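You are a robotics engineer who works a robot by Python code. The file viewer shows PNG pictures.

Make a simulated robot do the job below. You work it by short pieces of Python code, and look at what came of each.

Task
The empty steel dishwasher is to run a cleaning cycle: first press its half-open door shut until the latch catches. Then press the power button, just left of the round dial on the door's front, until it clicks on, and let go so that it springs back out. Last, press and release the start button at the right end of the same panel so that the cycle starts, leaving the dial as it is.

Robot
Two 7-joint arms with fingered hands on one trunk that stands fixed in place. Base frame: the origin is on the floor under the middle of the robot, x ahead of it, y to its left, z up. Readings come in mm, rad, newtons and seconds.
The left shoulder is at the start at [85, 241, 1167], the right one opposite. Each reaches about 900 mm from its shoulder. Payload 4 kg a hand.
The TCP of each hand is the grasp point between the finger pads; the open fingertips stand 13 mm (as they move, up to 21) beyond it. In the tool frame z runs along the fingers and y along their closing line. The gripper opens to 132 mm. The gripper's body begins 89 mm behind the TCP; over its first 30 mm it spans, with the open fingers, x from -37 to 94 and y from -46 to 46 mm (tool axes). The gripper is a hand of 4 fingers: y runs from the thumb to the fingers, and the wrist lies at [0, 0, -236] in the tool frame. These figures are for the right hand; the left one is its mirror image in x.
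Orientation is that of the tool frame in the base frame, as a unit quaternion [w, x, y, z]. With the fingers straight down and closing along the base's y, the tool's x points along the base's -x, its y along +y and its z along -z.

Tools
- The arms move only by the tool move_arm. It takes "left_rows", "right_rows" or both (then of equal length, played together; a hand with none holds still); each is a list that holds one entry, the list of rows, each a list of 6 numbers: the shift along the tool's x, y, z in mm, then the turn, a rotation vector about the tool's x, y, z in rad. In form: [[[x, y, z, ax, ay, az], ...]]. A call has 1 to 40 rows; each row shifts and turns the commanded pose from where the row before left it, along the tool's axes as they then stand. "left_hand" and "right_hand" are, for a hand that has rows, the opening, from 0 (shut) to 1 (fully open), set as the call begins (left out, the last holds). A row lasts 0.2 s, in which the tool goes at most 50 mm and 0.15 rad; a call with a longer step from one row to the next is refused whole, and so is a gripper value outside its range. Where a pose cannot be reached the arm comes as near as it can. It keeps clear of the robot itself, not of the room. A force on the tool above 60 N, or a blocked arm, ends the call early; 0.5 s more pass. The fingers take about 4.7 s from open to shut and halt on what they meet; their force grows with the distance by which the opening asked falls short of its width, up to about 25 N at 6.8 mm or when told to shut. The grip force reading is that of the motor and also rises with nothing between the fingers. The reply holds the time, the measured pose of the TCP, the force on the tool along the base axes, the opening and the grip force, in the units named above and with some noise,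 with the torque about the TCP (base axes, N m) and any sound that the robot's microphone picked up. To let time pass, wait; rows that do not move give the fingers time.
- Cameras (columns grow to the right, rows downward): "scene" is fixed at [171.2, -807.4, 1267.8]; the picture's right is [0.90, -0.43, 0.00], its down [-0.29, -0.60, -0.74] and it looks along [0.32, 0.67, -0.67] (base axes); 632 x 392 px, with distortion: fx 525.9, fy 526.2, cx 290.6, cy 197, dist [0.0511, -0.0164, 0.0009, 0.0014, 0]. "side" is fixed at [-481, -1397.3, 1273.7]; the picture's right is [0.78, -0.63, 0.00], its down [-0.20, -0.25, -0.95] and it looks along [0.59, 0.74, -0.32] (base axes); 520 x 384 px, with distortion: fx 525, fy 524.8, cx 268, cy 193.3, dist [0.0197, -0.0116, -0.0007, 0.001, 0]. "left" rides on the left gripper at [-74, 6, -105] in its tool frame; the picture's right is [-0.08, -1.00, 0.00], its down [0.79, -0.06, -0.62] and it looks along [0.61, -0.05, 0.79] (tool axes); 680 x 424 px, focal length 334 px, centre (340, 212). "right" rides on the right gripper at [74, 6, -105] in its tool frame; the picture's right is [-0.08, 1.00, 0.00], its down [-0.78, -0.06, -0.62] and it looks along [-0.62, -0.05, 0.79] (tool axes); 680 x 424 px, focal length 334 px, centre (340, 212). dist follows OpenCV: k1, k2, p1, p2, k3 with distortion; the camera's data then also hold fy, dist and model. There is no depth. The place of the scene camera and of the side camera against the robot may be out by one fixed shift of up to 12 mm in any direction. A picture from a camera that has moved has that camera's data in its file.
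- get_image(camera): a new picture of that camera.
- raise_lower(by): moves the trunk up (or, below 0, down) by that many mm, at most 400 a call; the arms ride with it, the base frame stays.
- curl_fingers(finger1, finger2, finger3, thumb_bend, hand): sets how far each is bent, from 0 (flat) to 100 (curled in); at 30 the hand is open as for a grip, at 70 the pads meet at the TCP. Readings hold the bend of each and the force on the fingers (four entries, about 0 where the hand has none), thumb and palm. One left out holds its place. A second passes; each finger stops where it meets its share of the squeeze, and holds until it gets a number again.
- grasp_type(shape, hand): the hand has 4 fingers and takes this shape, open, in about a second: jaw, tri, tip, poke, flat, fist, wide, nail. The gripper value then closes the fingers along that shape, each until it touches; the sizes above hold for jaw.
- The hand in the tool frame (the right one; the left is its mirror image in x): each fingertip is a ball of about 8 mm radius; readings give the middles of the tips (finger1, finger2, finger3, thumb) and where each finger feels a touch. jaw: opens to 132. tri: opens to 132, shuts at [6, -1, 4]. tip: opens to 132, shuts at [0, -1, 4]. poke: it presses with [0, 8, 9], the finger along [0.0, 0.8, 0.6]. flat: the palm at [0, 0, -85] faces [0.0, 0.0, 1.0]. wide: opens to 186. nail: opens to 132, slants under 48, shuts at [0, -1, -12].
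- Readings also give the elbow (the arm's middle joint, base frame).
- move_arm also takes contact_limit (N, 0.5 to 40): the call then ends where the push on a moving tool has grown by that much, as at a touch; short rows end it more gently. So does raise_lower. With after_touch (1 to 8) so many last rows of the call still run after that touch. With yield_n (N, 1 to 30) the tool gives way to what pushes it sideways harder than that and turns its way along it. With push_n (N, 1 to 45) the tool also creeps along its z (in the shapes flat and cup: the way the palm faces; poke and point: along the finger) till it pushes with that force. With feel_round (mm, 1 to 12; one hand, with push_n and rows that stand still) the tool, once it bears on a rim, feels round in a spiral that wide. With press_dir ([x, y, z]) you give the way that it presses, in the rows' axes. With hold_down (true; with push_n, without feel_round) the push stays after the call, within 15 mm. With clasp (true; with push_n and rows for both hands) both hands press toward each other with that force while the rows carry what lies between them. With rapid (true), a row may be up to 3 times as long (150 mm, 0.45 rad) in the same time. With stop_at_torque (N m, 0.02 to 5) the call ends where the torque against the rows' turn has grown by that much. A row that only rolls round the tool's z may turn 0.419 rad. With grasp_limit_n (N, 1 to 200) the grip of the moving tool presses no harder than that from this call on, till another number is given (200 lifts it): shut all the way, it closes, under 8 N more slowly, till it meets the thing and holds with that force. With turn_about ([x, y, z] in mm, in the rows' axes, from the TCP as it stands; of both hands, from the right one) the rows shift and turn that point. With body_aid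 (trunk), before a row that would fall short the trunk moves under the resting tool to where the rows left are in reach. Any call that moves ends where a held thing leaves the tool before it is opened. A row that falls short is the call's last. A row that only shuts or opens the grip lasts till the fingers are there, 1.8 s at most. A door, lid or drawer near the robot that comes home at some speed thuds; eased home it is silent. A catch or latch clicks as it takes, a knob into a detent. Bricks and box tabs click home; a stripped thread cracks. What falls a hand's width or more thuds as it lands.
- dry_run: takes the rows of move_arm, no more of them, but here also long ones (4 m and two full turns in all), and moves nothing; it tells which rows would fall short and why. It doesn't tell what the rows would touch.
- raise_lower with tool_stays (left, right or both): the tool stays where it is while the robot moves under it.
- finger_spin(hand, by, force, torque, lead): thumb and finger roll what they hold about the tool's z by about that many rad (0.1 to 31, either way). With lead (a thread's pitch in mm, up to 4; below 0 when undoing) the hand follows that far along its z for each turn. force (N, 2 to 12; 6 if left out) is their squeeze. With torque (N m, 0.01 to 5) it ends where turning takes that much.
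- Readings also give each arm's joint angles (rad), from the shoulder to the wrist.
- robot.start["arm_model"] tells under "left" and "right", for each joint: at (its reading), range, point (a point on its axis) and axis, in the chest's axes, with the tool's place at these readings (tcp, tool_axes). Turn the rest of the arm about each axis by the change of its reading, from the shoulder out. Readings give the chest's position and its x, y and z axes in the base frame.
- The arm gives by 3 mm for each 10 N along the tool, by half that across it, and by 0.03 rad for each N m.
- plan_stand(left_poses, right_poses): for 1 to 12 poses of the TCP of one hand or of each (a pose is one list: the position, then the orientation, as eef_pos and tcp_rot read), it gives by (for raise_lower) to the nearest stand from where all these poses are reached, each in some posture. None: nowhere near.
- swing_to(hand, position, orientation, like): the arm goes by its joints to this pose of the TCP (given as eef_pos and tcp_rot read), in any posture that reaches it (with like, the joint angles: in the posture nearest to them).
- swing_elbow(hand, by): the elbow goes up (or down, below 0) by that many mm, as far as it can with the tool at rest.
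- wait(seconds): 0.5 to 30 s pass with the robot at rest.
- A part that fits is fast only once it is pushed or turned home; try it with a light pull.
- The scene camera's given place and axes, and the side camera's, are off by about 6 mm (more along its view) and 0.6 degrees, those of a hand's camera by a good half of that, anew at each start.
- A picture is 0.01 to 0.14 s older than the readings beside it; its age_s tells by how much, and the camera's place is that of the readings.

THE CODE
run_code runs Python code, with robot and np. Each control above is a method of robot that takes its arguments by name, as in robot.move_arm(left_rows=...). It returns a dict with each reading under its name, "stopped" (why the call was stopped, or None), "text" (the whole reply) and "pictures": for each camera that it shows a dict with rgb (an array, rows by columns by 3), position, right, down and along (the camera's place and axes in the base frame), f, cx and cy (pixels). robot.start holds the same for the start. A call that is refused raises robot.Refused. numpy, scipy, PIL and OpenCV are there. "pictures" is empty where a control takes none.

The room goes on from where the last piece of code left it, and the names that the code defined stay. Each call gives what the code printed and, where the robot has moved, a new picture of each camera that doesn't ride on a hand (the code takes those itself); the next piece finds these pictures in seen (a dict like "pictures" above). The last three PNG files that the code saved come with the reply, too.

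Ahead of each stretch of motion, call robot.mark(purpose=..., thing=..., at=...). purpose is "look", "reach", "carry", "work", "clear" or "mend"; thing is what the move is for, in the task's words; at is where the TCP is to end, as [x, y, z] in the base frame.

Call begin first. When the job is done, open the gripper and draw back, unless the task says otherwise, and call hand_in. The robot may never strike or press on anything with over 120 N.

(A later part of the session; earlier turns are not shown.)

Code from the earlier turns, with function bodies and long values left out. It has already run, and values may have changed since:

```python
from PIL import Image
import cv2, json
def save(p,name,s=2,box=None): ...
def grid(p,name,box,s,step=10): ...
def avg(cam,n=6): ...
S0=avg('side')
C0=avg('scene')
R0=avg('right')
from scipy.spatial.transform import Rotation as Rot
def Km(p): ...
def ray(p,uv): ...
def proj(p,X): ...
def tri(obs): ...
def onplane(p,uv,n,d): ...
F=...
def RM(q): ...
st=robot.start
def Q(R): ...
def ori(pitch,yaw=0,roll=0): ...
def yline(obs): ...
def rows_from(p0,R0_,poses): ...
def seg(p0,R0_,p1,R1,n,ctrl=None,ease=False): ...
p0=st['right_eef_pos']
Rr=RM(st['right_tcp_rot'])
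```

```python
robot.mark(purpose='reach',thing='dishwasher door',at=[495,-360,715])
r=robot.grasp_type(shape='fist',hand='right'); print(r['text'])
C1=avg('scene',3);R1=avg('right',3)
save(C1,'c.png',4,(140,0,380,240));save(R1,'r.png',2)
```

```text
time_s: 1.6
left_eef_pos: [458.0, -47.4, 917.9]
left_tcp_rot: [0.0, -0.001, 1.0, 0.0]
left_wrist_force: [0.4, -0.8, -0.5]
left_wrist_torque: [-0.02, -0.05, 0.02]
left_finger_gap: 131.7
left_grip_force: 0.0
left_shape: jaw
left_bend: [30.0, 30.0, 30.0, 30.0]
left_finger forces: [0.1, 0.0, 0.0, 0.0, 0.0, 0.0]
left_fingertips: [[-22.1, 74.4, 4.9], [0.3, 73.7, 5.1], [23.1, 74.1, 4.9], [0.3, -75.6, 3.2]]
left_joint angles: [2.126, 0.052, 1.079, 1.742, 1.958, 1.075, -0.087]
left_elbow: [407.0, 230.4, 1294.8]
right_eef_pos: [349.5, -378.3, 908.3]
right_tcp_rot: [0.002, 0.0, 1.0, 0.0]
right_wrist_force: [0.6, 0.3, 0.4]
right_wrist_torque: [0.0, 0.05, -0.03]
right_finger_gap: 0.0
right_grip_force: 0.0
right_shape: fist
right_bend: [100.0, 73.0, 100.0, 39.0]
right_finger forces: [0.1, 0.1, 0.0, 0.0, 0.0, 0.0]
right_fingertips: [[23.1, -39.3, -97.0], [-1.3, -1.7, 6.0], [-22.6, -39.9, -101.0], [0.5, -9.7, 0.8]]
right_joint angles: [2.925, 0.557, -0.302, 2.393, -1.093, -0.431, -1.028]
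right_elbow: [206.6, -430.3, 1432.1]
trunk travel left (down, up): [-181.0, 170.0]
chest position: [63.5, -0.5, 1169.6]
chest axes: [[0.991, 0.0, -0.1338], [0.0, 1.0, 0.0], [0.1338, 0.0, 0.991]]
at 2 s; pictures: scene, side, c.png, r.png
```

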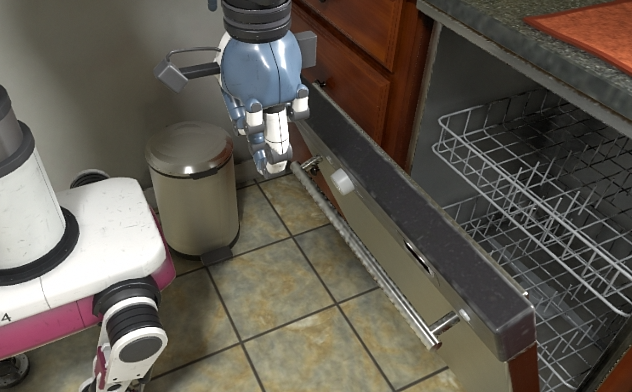

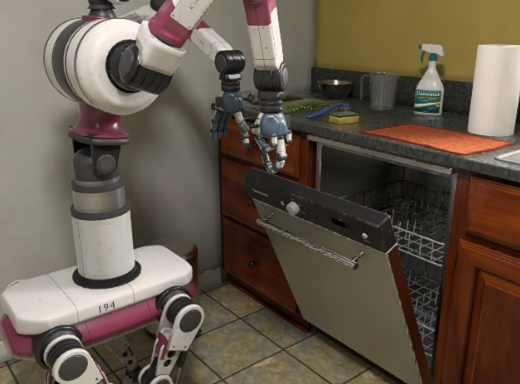

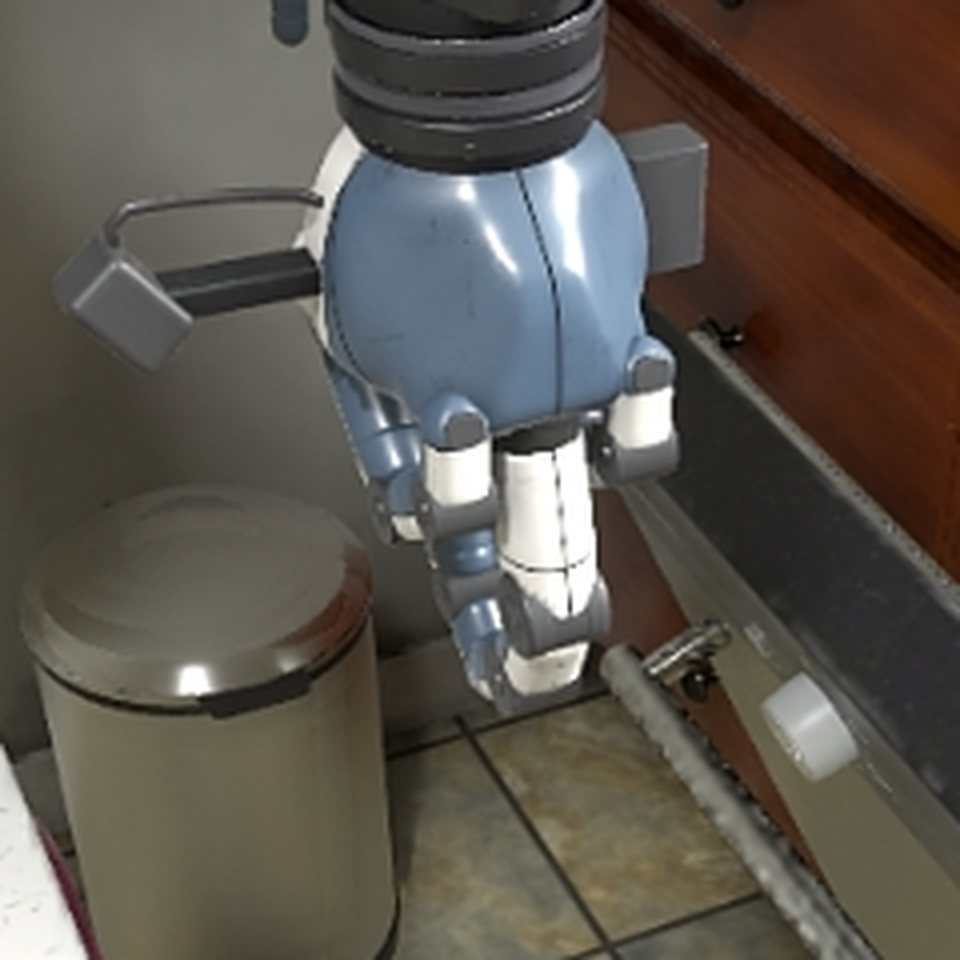

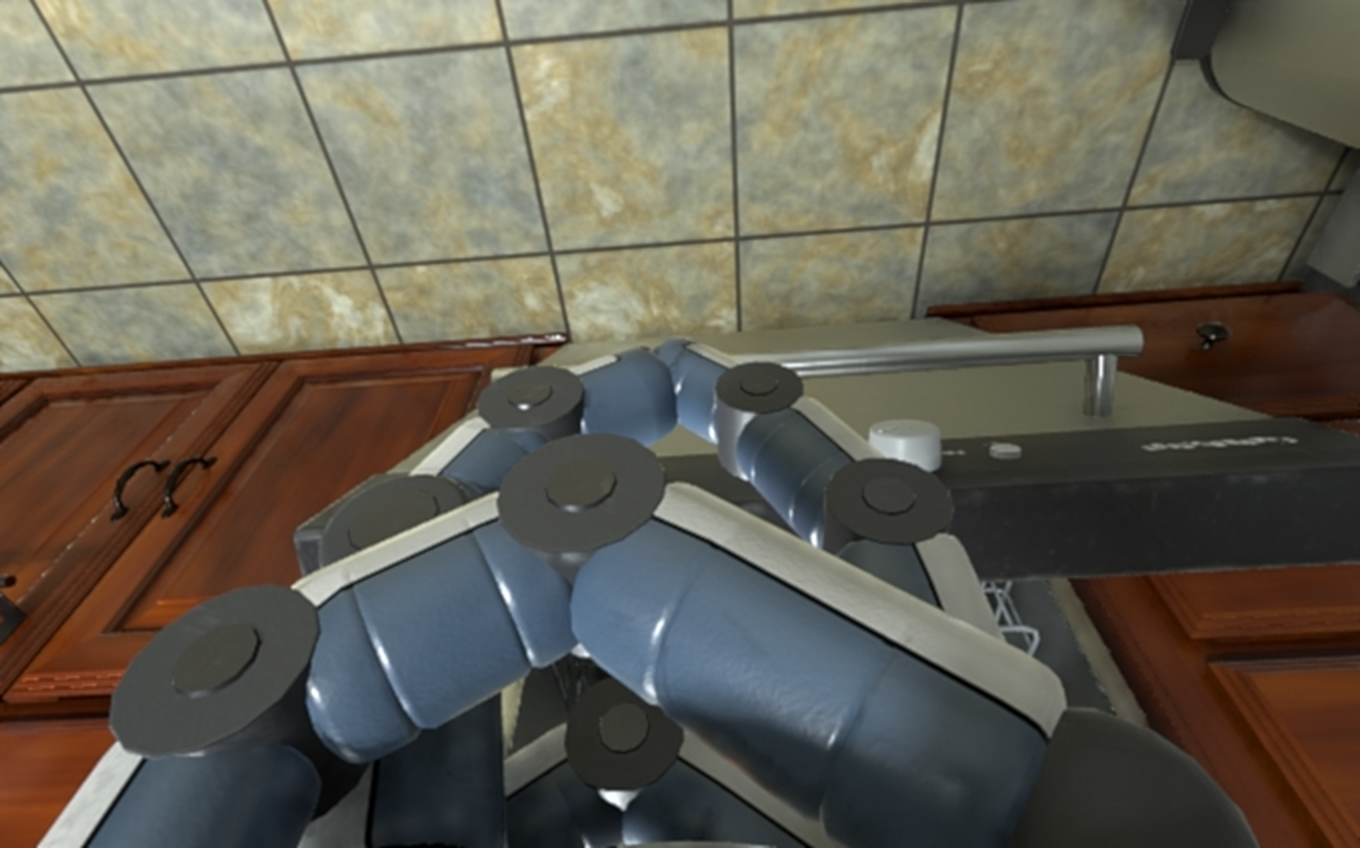

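```python
print('power',tri(F['power']+[(R1,(502.5,224.5))]))
th=np.arctan2(822-528.4,763-86);print(np.degrees(th))
nd=np.array([np.cos(th),0,np.sin(th)]);dd=nd@np.array([526,0,764])
for k,uv in dict(dispL=(330,240),dispL2=(315,240),dispR=(270,244),dialR=(433,230),dialL=(470,229),power=(502.5,226)).items(): print(k,onplane(R0,uv,nd,dd))
grid(R1,'r.png',(420,180,560,260),9)
H=np.array([818,0,95.])
def doorpt(ang,s,y,off=0):
    a=np.radians(ang);u=np.array([-np.sin(a),0,np.cos(a)]);n=np.array([np.cos(a),0,np.sin(a)])
    return H+u*s-n*off+np.array([0,y,0])
for k in F:
    X=tri(F[k])[0]-H;print(k,'s',X@[-np.sin(th),0,np.cos(th)],'off',-X@nd)
print(doorpt(23.5,675,-360,40),doorpt(23.5,675,-360,13))
```

```text
power (array([ 530.107, -210.894,  727.435]), [array([ 0.9, -2.8]), array([1.3, 0.6]), array([ 0.2, -0.7])])
23.445316250119223
dispL [ 543.996 -406.842  722.503]
dispL2 [ 545.241 -425.079  719.634]
dispR [ 543.251 -478.51   724.222]
dialR [ 549.828 -282.562  709.055]
dialL [ 548.109 -239.972  713.02 ]
power [ 549.728 -200.314  709.287]
start s 684.6820769154159 off 9.579543710692704
dial s 700.1103984487366 off 29.635832573381204
power s 676.5018493331171 off 10.076401638850202
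handleR s 600.6053261575495 off 52.67729186817413
postR s 597.8691312601953 off 2.7631931685804343
topfrontR s 732.0751537755426 off 3.404541441490569
topbackR s 733.0020480072487 off -42.86477658957566
panelbotR s 640.123357164912 off 4.775402555943676
botleft s -2.687584239024806 off -0.08413860684839204
rack s 666.2865628030175 off -323.4243490155686
[ 512.162 -360.     698.066] [ 536.923 -360.     708.832]
at 2 s; pictures: r.png
```

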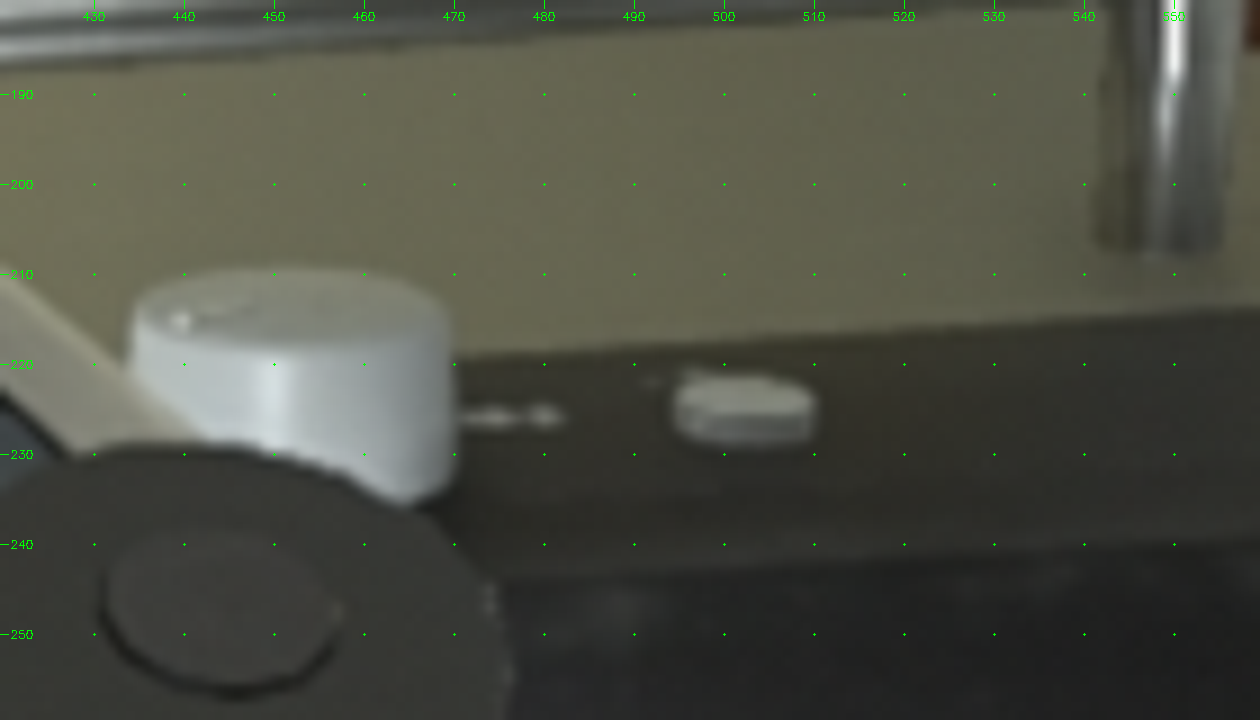

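```python
cmd=[np.array(r['right_eef_pos']),RM(r['right_tcp_rot'])]
def show(r):
    for k in ['stopped','time_s','right_eef_pos','right_tcp_rot','right_wrist_force','right_wrist_torque','right_bend','right_finger forces','right_fingertips','right_joint angles','right_elbow','left_eef_pos','chest position']: print(k,r.get(k))
    for l in r['text'].split('\n'):
        k=l.split(':')[0]
        if k not in robot.start: print('>>',l)
def go(path,**kw):
    global cmd,r
    r=robot.move_arm(right_rows=[rows_from(cmd[0],cmd[1],path)],**kw)
    if r['stopped']: cmd=[np.array(r['right_eef_pos']),RM(r['right_tcp_rot'])]
    else: cmd=[np.array(path[-1][0],float),path[-1][1]]
    show(r);return r
pre=doorpt(23.5,682,-358,42)
path=seg(cmd[0],cmd[1],pre,ori(15),13,ctrl=[400,-365,720],ease=True)
print(pre,np.abs(rows_from(*cmd,path)).max(0))
d=robot.dry_run(right_rows=[rows_from(*cmd,path)])['text'];print(d)
if d.startswith('every'):
    robot.mark(purpose='reach',thing='dishwasher door',at=[float(v) for v in pre])
    go(path)
    R2=avg('right',3);save(R2,'r.png',2)
```

```text
[ 507.537 -358.     703.688] [ 5.377  2.053 27.161  0.     0.125  0.   ]
every row is in reach
right fingertips at the last pose, as now bent (base frame): [[407.0, -398.0, 706.0], [513.0, -361.0, 701.0], [415.0, -399.0, 752.0], [507.0, -369.0, 703.0]]
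stopped None
time_s 4.6
right_eef_pos [506.6, -358.9, 702.6]
right_tcp_rot [0.61, 0.0, 0.792, -0.001]
right_wrist_force [-0.5, -0.3, 0.0]
right_wrist_torque [-0.02, -0.01, 0.0]
right_bend [100.0, 78.0, 100.0, 60.0]
right_finger forces [0.1, 0.0, 0.0, 0.1, 0.0, 0.0]
right_fingertips [[23.1, -39.3, -97.0], [-0.8, -11.1, 0.4], [-22.6, -39.9, -101.0], [0.9, -19.5, -5.5]]
right_joint angles [1.456, 0.227, -0.145, 1.782, -0.232, 1.798, -1.478]
right_elbow [401.0, -325.4, 1053.7]
left_eef_pos [458.0, -47.5, 918.1]
chest position [63.7, -0.6, 1169.3]
>> right joints allow a turn about the tool's z of: [5.236, -2.094]
at 5 s; pictures: scene, side, r.png
```

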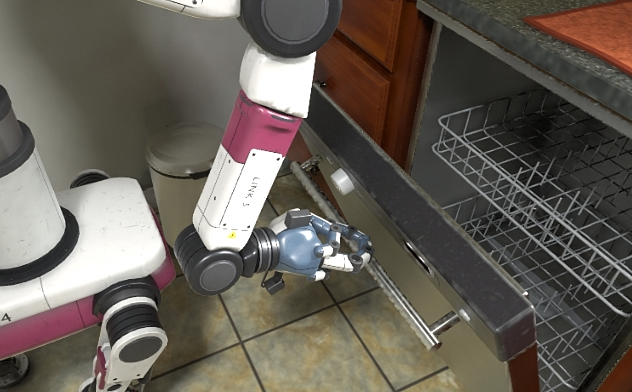

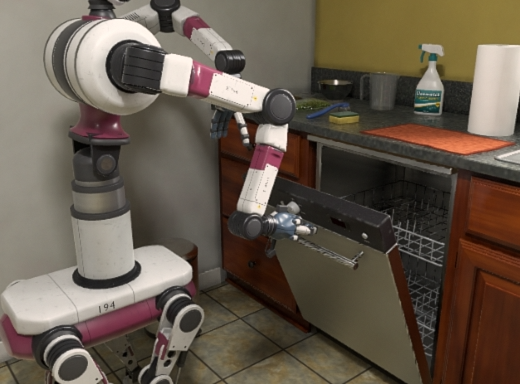

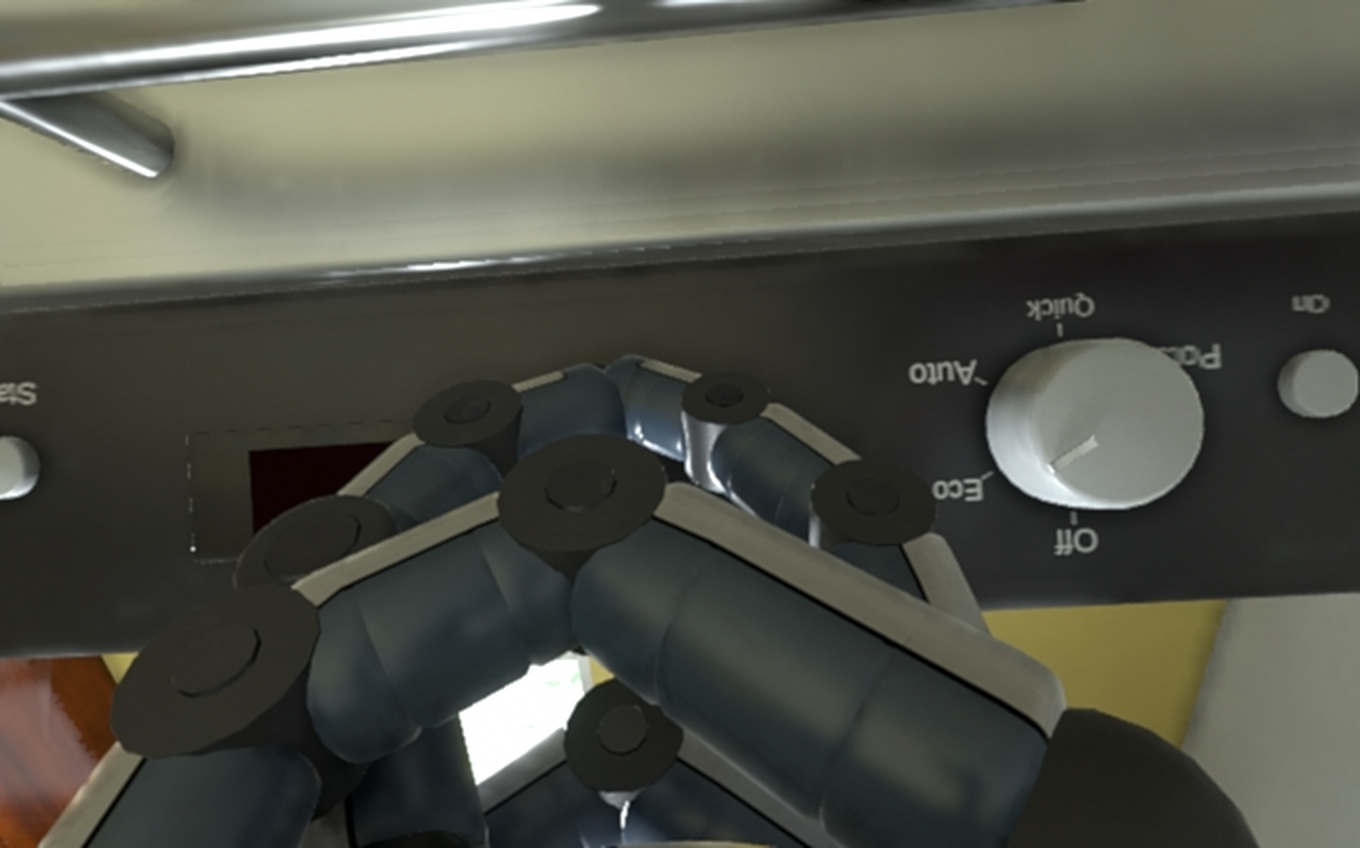

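```python
u_=np.array([-np.sin(th),0,np.cos(th)])
for k,o in dict(power=[(R1,(502.5,223.5)),(R2,(662,191.5))],dial=[(R1,(451.5,213.7)),(R2,(558,211.5))],start=[(R0,(214.5,241.5)),(R2,(-2,234))],disp=[(R0,(272,241)),(R2,(124.5,225.5))],post=[(R0,(266,223)),(R2,(74,73))]).items():
    X,e=tri(o);print(k,X,e,'s',(X-H)@u_,'off',-(X-H)@nd)
print('rack',yline([(S0,(420,235.5)),(C0,(500,173)),(R0,(350,322))]))
print('rack low wire',yline([(S0,(420,257)),(C0,(480,191)),(R0,(350,301))]))
```

```text
power [ 536.845 -209.474  721.4  ] [array([-1.8,  1.3]), array([1.8, 0. ])] s 686.549049842713 off 8.714933766873092
dial [ 518.087 -268.285  719.762] [array([-1.1,  0.6]), array([0.7, 0. ])] s 692.5095670463398 off 26.57556135571459
start [ 537.852 -542.051  723.298] [array([2.1, 1.7]), array([-3. ,  0.3])] s 687.8895453639249 off 7.035328296581686
disp [ 540.143 -474.281  723.692] [array([1.1, 0.6]), array([-0.8,  0.1])] s 687.3394187165982 off 4.7772833194173385
post [ 575.454 -500.084  648.824] [array([2.5, 1.6]), array([-2.4, -0.3])] s 604.6027484491992 off 2.1693962941850495
rack [908.166 591.139]
rack low wire [912.695 519.91 ]
at 5 s; pictures: none, as the robot has not moved
```

```python
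Rp=ori(15)
path=[(doorpt(23.5,684,-358,o),Rp) for o in (32,22,14)]
for a in [23,22.3,21.3,20,18.4,16.7,15,13.3,11.6,9.9,8.2,6.7,5.3,4.1,3.1,2.4]:
    path.append((doorpt(a,684,-358,12),Rp))
d=robot.dry_run(right_rows=[rows_from(*cmd,path)])['text'];print(d)
if d.startswith('every'):
    robot.mark(purpose='work',thing='dishwasher door',at=[810,-358,779])
    go(path)
    R3=avg('right',3);save(R3,'r.png',2)
```

```text
every row is in reach
right fingertips at the last pose, as now bent (base frame): [[677.0, -398.0, 780.0], [778.0, -370.0, 776.0], [685.0, -399.0, 825.0], [772.0, -378.0, 778.0]]
stopped None
time_s 8.8
right_eef_pos [775.4, -356.9, 775.8]
right_tcp_rot [0.608, 0.001, 0.794, -0.001]
right_wrist_force [-1.3, -1.2, -0.2]
right_wrist_torque [-0.01, -0.02, -0.03]
right_bend [100.0, 78.0, 100.0, 59.0]
right_finger forces [0.1, 0.0, 0.0, 0.1, 0.0, 0.0]
right_fingertips [[23.1, -39.3, -97.0], [-0.2, -11.1, 0.1], [-22.6, -39.9, -101.0], [0.7, -20.8, -5.0]]
right_joint angles [1.667, 0.14, -0.154, 1.197, -0.197, 1.005, -1.342]
right_elbow [423.2, -293.9, 1123.6]
left_eef_pos [457.9, -47.5, 918.0]
chest position [63.7, -0.5, 1169.1]
>> right joints allow a turn about the tool's z of: [6.283, -2.269]
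at 9 s; pictures: scene, side, r.png
```

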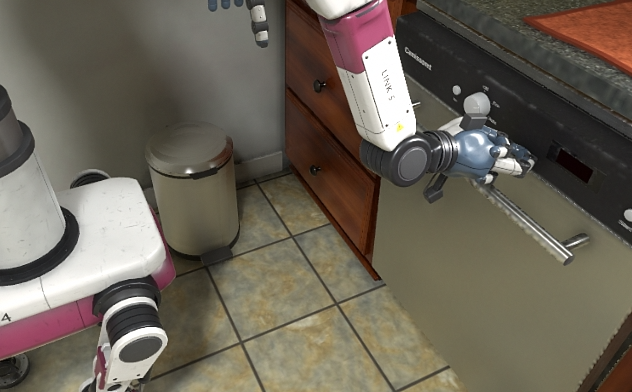

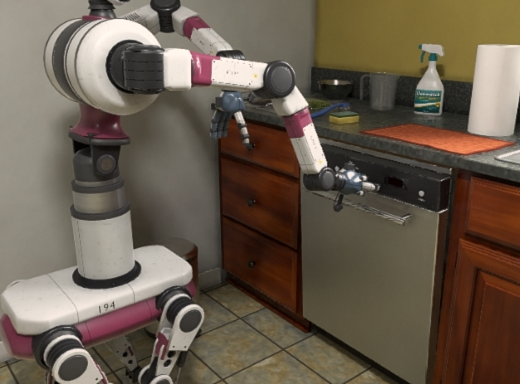

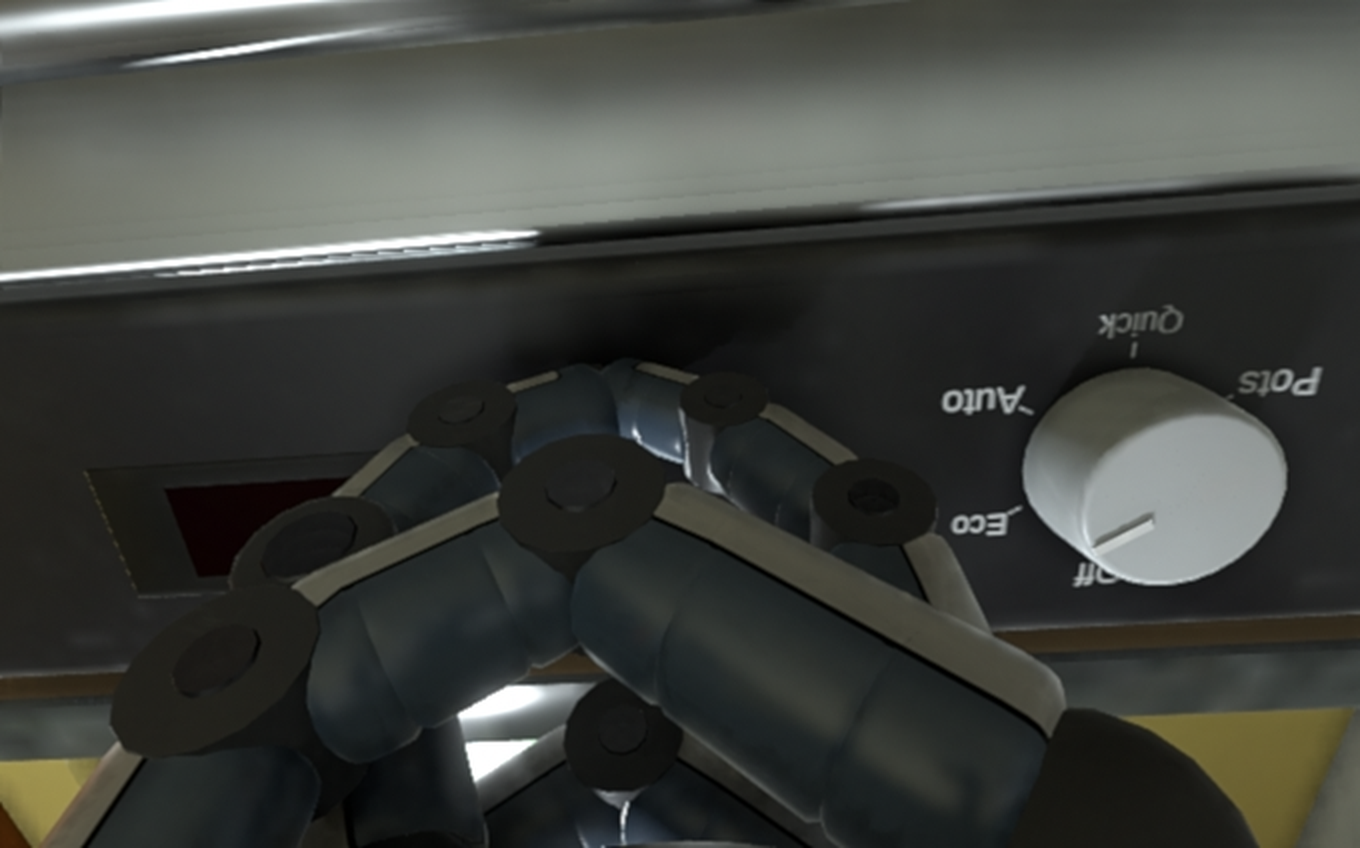

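```python
S3=avg('side',4);C3=avg('scene',4)
path=seg(cmd[0],cmd[1],[822,-358,780],Rp,14)
robot.mark(purpose='work',thing='dishwasher door',at=[810,-358,779])
go(path,contact_limit=35)
R4=avg('right',3);save(R4,'r.png',2)
S4=avg('side',4);C4=avg('scene',4)
save(np.hstack([S3['rgb'][130:250,370:480],S4['rgb'][130:250,370:480]]),'s.png',6)
```

```text
stopped None
time_s 11.9
right_eef_pos [811.1, -357.8, 777.9]
right_tcp_rot [0.607, 0.001, 0.795, -0.002]
right_wrist_force [-19.9, 6.5, -1.1]
right_wrist_torque [0.0, -0.03, -0.28]
right_bend [100.0, 79.0, 100.0, 44.0]
right_finger forces [0.0, 0.1, 0.1, 0.1, 0.0, 0.0]
right_fingertips [[23.1, -39.3, -97.0], [0.2, -12.5, -2.6], [-22.6, -39.9, -101.0], [0.3, -21.6, -4.3]]
right_joint angles [1.607, 0.136, -0.152, 0.997, -0.202, 0.857, -1.307]
right_elbow [423.2, -295.2, 1103.9]
left_eef_pos [456.8, -47.1, 918.2]
chest position [63.4, 1.5, 1170.1]
>> right joints allow a turn about the tool's z of: [6.283, -3.316]
>> heard: click
at 12 s; pictures: scene, side, r.png, s.png
```

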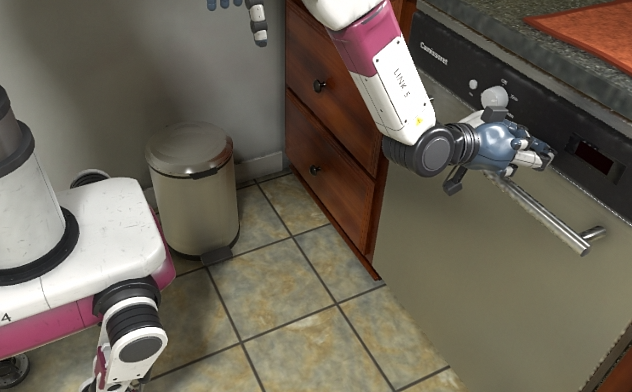

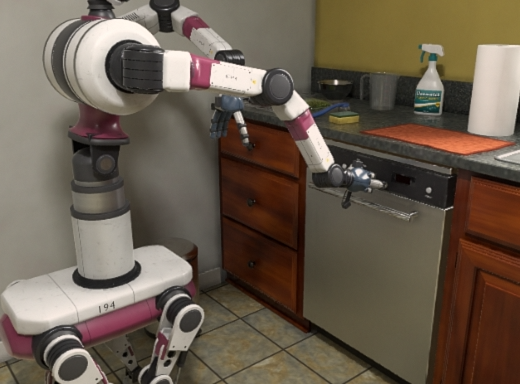

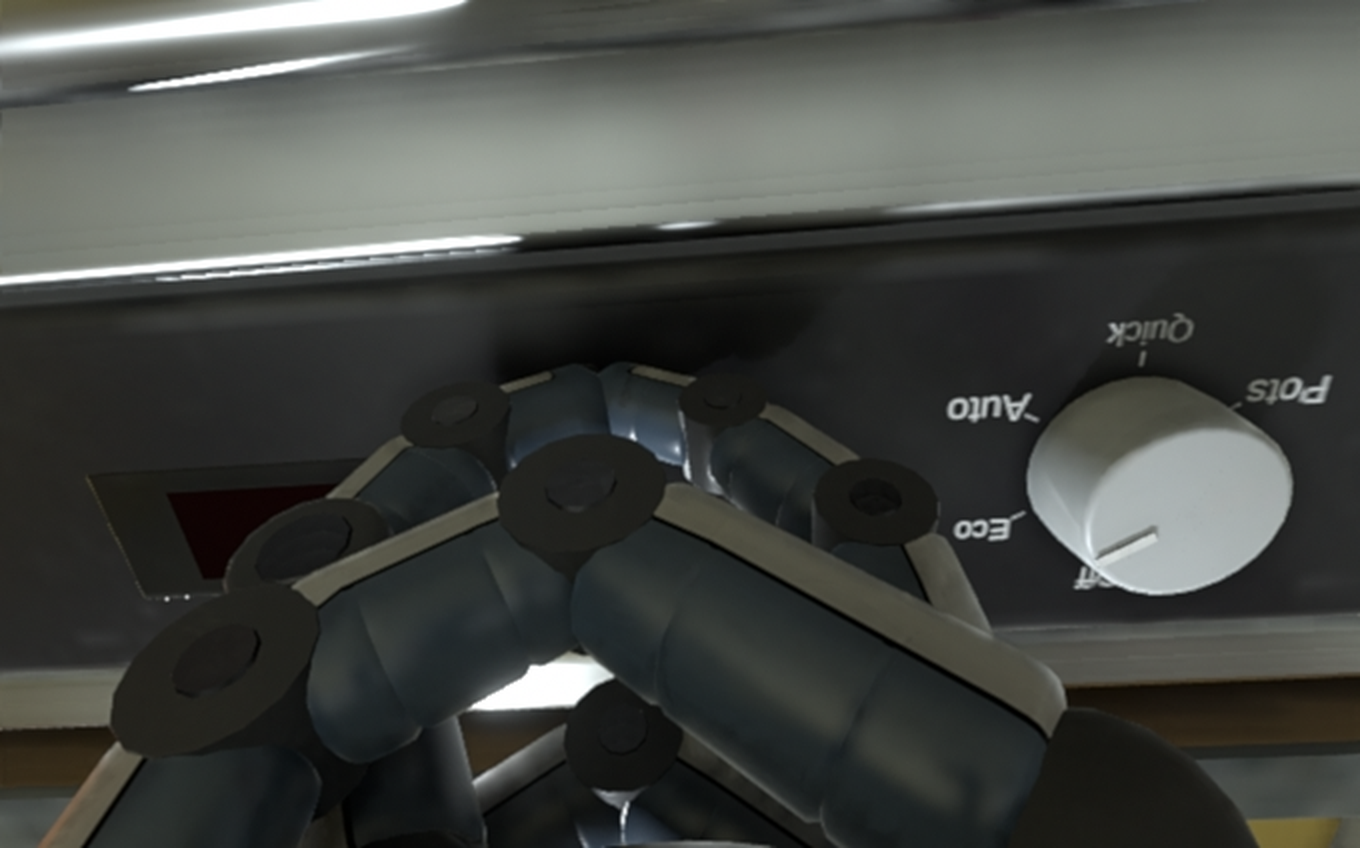

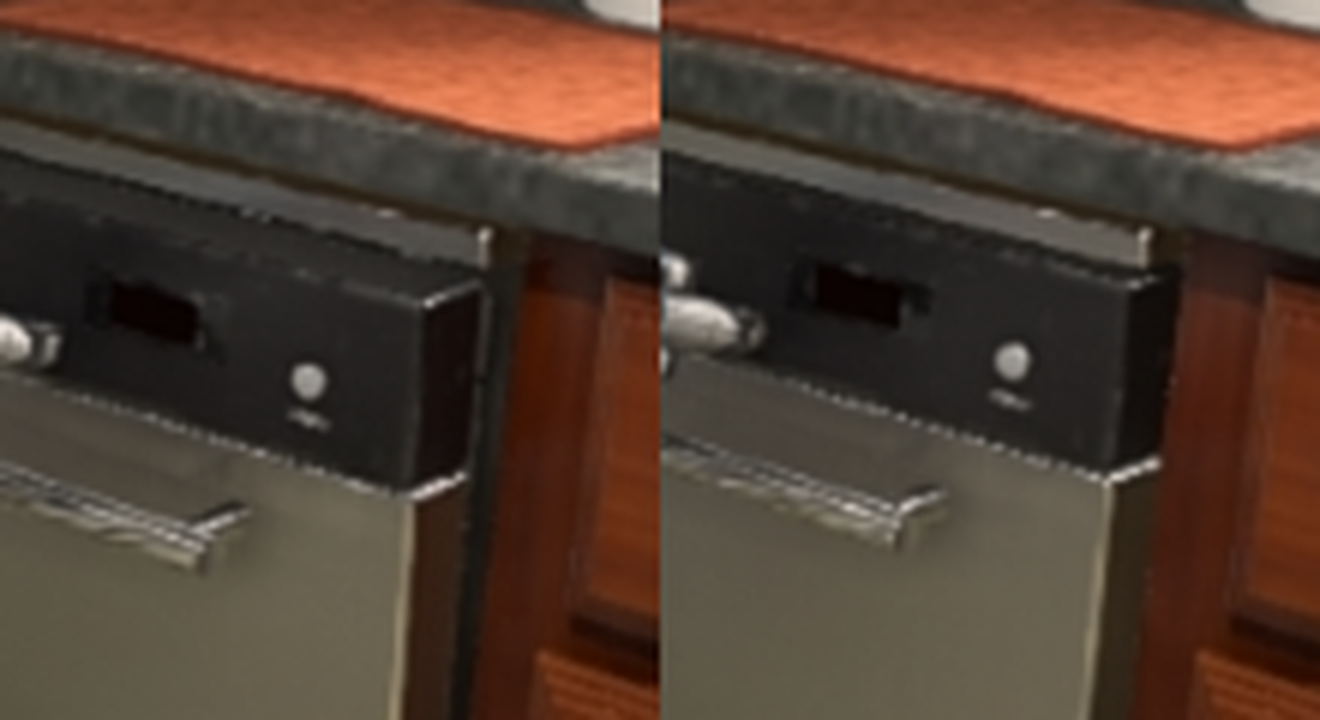

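```python
pre=np.array([748,-213,783.])
path=seg(cmd[0],cmd[1],pre,Rp,9,ctrl=[725,-358,782],ease=True)
d=robot.dry_run(right_rows=[rows_from(*cmd,path)])['text'];print(d)
if d.startswith('every'):
    robot.mark(purpose='reach',thing='power button',at=[float(v) for v in pre])
    go(path)
    r=robot.grasp_type(shape='poke',hand='right');show(r)
    R5=avg('right',4);save(R5,'r.png',2)
    S5=avg('side',4);C5=avg('scene',4)
    save(np.hstack([S4['rgb'][130:250,370:480],S5['rgb'][130:250,370:480]]),'s.png',6)
    grid(C5,'c.png',(360,20,560,180),6)
```

```text
every row is in reach
right fingertips at the last pose, as now bent (base frame): [[647.0, -253.0, 785.0], [745.0, -226.0, 783.0], [655.0, -254.0, 831.0], [742.0, -236.0, 783.0]]
stopped None
time_s 14.2
right_eef_pos [745.9, -214.2, 784.2]
right_tcp_rot [0.608, 0.0, 0.794, 0.0]
right_wrist_force [0.1, 0.5, 0.4]
right_wrist_torque [0.01, 0.0, -0.02]
right_bend [100.0, 79.0, 100.0, 44.0]
right_finger forces [0.0, 0.1, 0.0, 0.1, 0.1, 0.1]
right_fingertips [[23.1, -39.3, -97.0], [0.2, -12.5, -2.6], [-22.6, -39.9, -101.0], [0.5, -21.7, -4.1]]
right_joint angles [1.738, -0.072, -0.009, 1.41, 0.075, 1.112, -1.576]
right_elbow [431.0, -217.3, 1150.0]
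left_eef_pos [457.5, -49.0, 917.4]
chest position [64.0, 0.1, 1171.0]
>> right joints allow a turn about the tool's z of: [6.283, -0.698]
stopped None
time_s 15.8
right_eef_pos [746.0, -214.6, 784.3]
right_tcp_rot [0.608, 0.0, 0.794, 0.0]
right_wrist_force [-1.1, -0.9, 0.4]
right_wrist_torque [0.01, 0.02, 0.0]
right_bend [81.0, 75.0, 81.0, 80.0]
right_finger forces [0.0, 0.0, 0.0, 0.0, 0.0, 0.0]
right_fingertips [[23.1, 10.3, -32.0], [-0.4, 17.6, -28.2], [-23.3, 7.7, -29.7], [0.0, -3.3, -0.2]]
right_joint angles [1.738, -0.07, -0.009, 1.41, 0.073, 1.112, -1.574]
right_elbow [429.2, -217.4, 1152.4]
left_eef_pos [457.5, -48.9, 917.4]
chest position [64.1, 0.2, 1171.0]
at 16 s; pictures: scene, side, r.png, s.png, c.png
```

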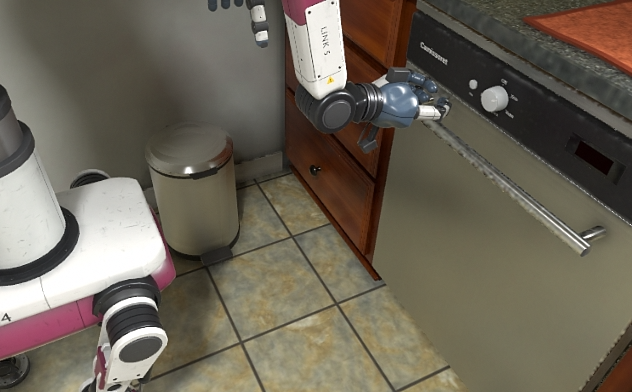

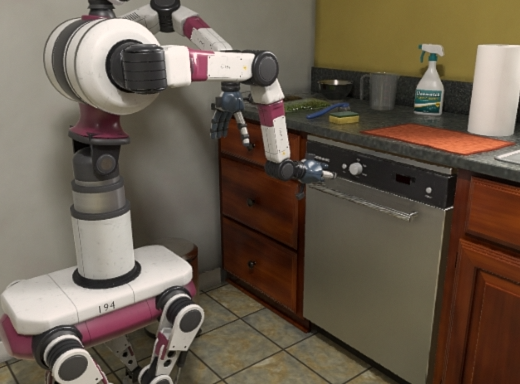

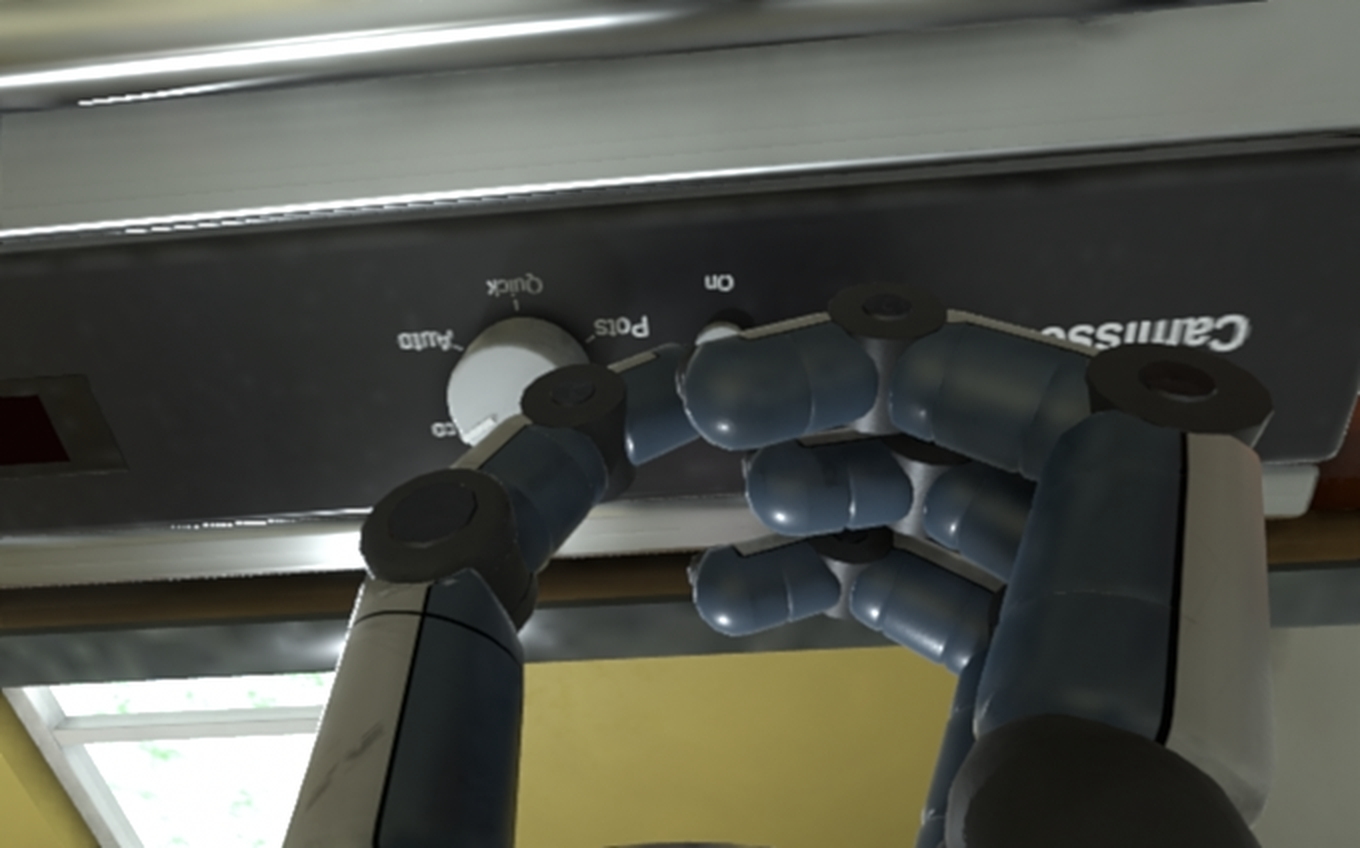

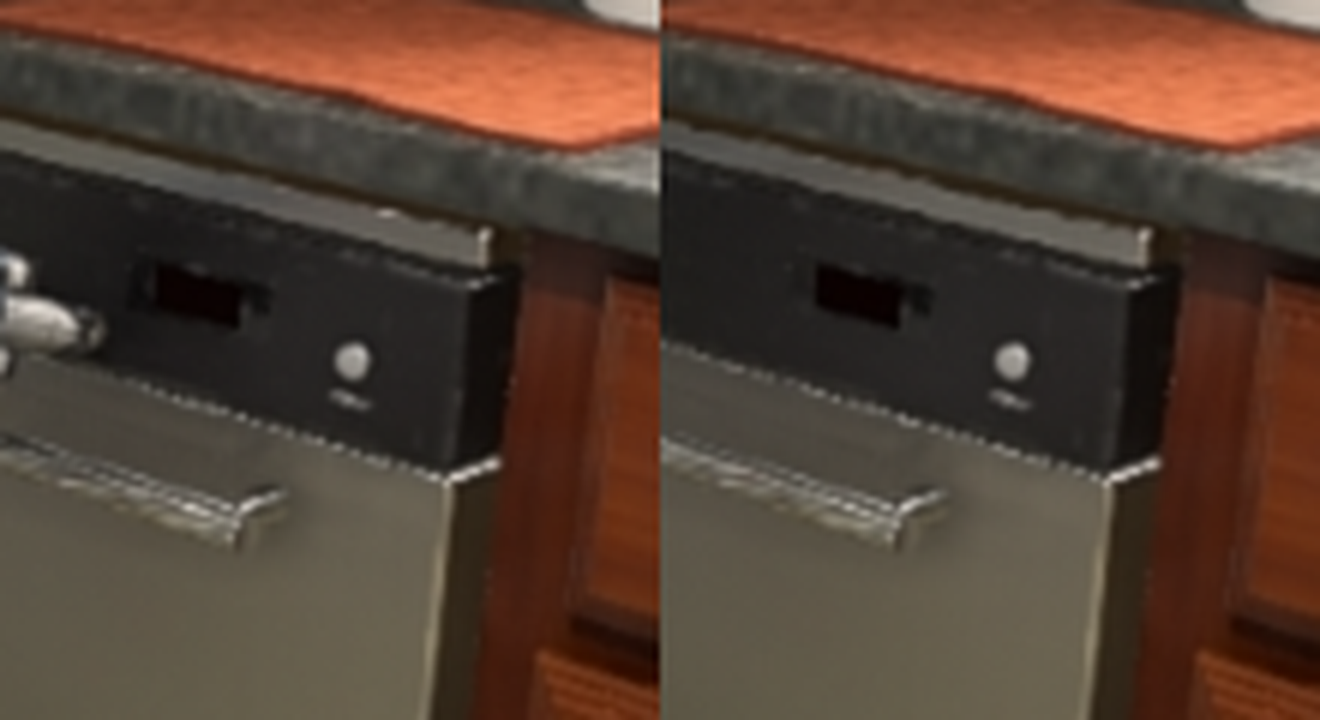

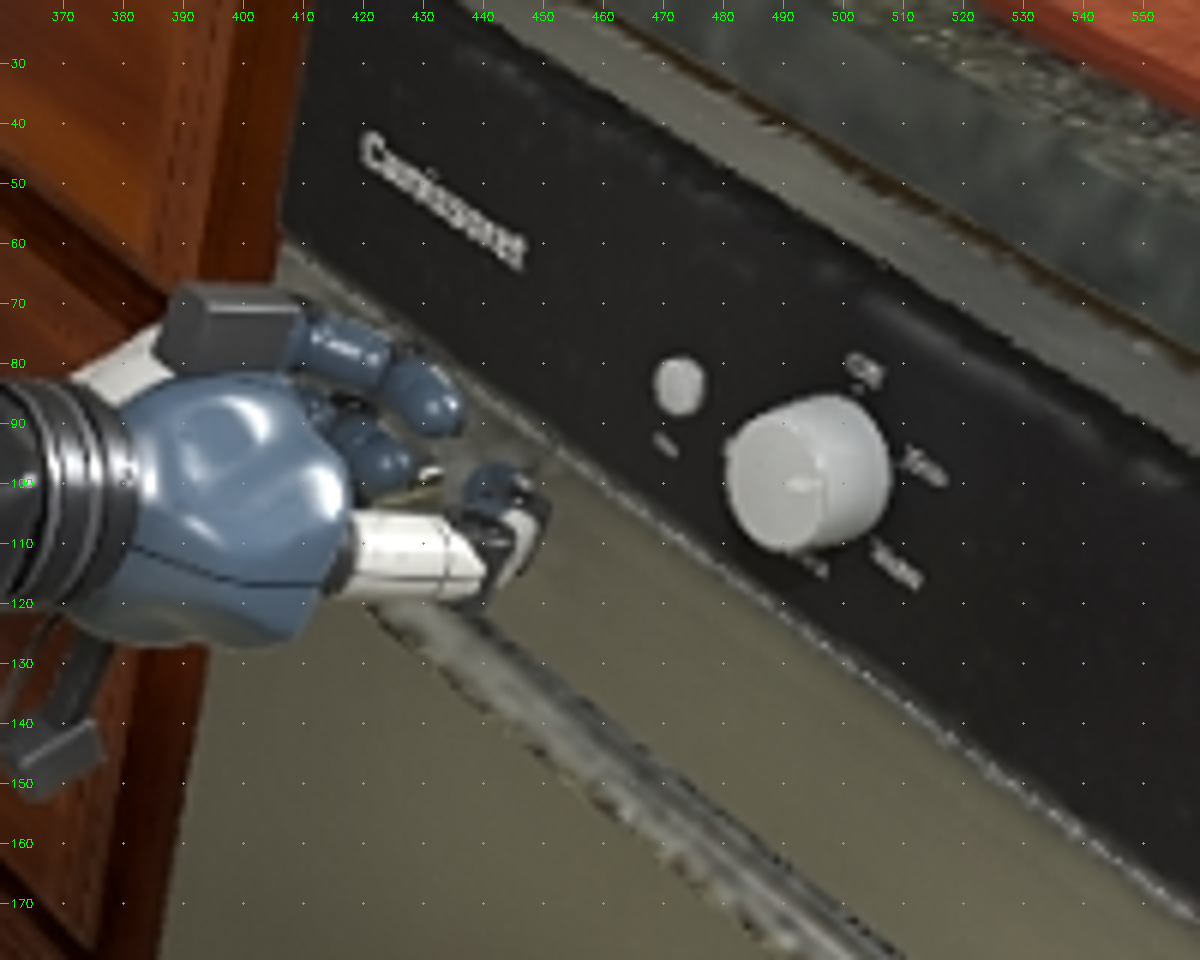

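```python
grid(R5,'r.png',(170,120,480,330),4.5)
Rt=RM(r['right_tcp_rot']);pt=np.array(r['right_eef_pos'])
tips=pt+np.array(r['right_fingertips'])@Rt.T
print('tips in hand cam',proj(R5,tips),'scene',proj(C5,tips),'side',proj(S5,tips))
for k,a,b in [('quick tick',(571.3,179),(257.7,152)),('auto tick',(516,208),(229,173.5)),('pots tick',(617.5,203),(294.5,168.7))]:
    print(k,tri([(R4,a),(R5,b)]),onplane(R4,a,[1,0,0],816.6),onplane(R5,b,[1,0,0],816.6))
print('On label',onplane(R5,(359.5,141),[1,0,0],816.6),onplane(C5,(470.5,93.5),[1,0,0],816.6))
print('button low edge',onplane(R5,(360,160),[1,0,0],816.6))
print('power scene',onplane(C5,(472,84),[1,0,0],812.6),'dial',onplane(C5,(488.5,101),[1,0,0],794.6))
def tooln(uv,x): return Rt.T@(onplane(R5,uv,Rt[:,0],Rt[:,0]@pt+x)-pt)
print('thumb joints',tooln((286,196),10),tooln((218,256),11))
print('finger1 joints',tooln((444,153),32),tooln((589,190),33))
im=cv2.resize(R5['rgb'],None,fx=3,fy=3,interpolation=cv2.INTER_CUBIC)
for t in tips:
    v=t-R5['position'];v/=np.linalg.norm(v);a=np.cross(v,[0,0,1]);a/=np.linalg.norm(a);b=np.cross(v,a)
    c=np.array([t+8*(a*np.cos(q)+b*np.sin(q)) for q in np.linspace(0,6.28,30)])
    cv2.polylines(im,[((proj(R5,c)+.5)*3).astype(np.int32)],True,(0,255,0),1)
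Image.fromarray(im[400:1050,700:1500]).resize((1200,975)).save('t.png')
grid(S5,'s.png',(310,150,460,220),9)
```

```text
tips in hand cam [[372.045 199.739]
 [395.457 251.021]
 [366.53  301.098]
 [331.696 201.725]] scene [[420.591 110.4  ]
 [424.929  96.05 ]
 [433.123  86.433]
 [444.607 102.112]] side [[322.845 176.409]
 [323.637 169.159]
 [326.953 163.029]
 [333.751 171.325]]
quick tick (array([ 822.333, -265.394,  779.739]), [array([ 0.2, -0.8]), array([-0. ,  0.9])]) [ 816.6   -269.156  778.066] [ 816.6   -263.627  777.994]
auto tick (array([ 822.879, -285.526,  791.615]), [array([ 0.1, -0.3]), array([-0. ,  0.4])]) [ 816.6   -288.685  789.01 ] [ 816.6   -283.001  789.644]
pots tick (array([ 822.293, -244.674,  791.412]), [array([ 0.2, -0.9]), array([-0.1,  0.9])]) [ 816.6   -249.281  789.321] [ 816.6   -243.522  789.348]
On label [ 816.6   -204.456  775.714] [ 816.6   -202.433  774.125]
button low edge [ 816.6   -204.722  786.738]
power scene [ 812.6   -203.882  794.861] dial [ 794.6   -264.865  799.16 ]
thumb joints [ 10.    -18.222  -8.862] [ 11.    -33.628 -37.787]
finger1 joints [ 32.     29.832 -25.338] [ 33.     54.28  -46.698]
at 16 s; pictures: r.png, t.png, s.png
```

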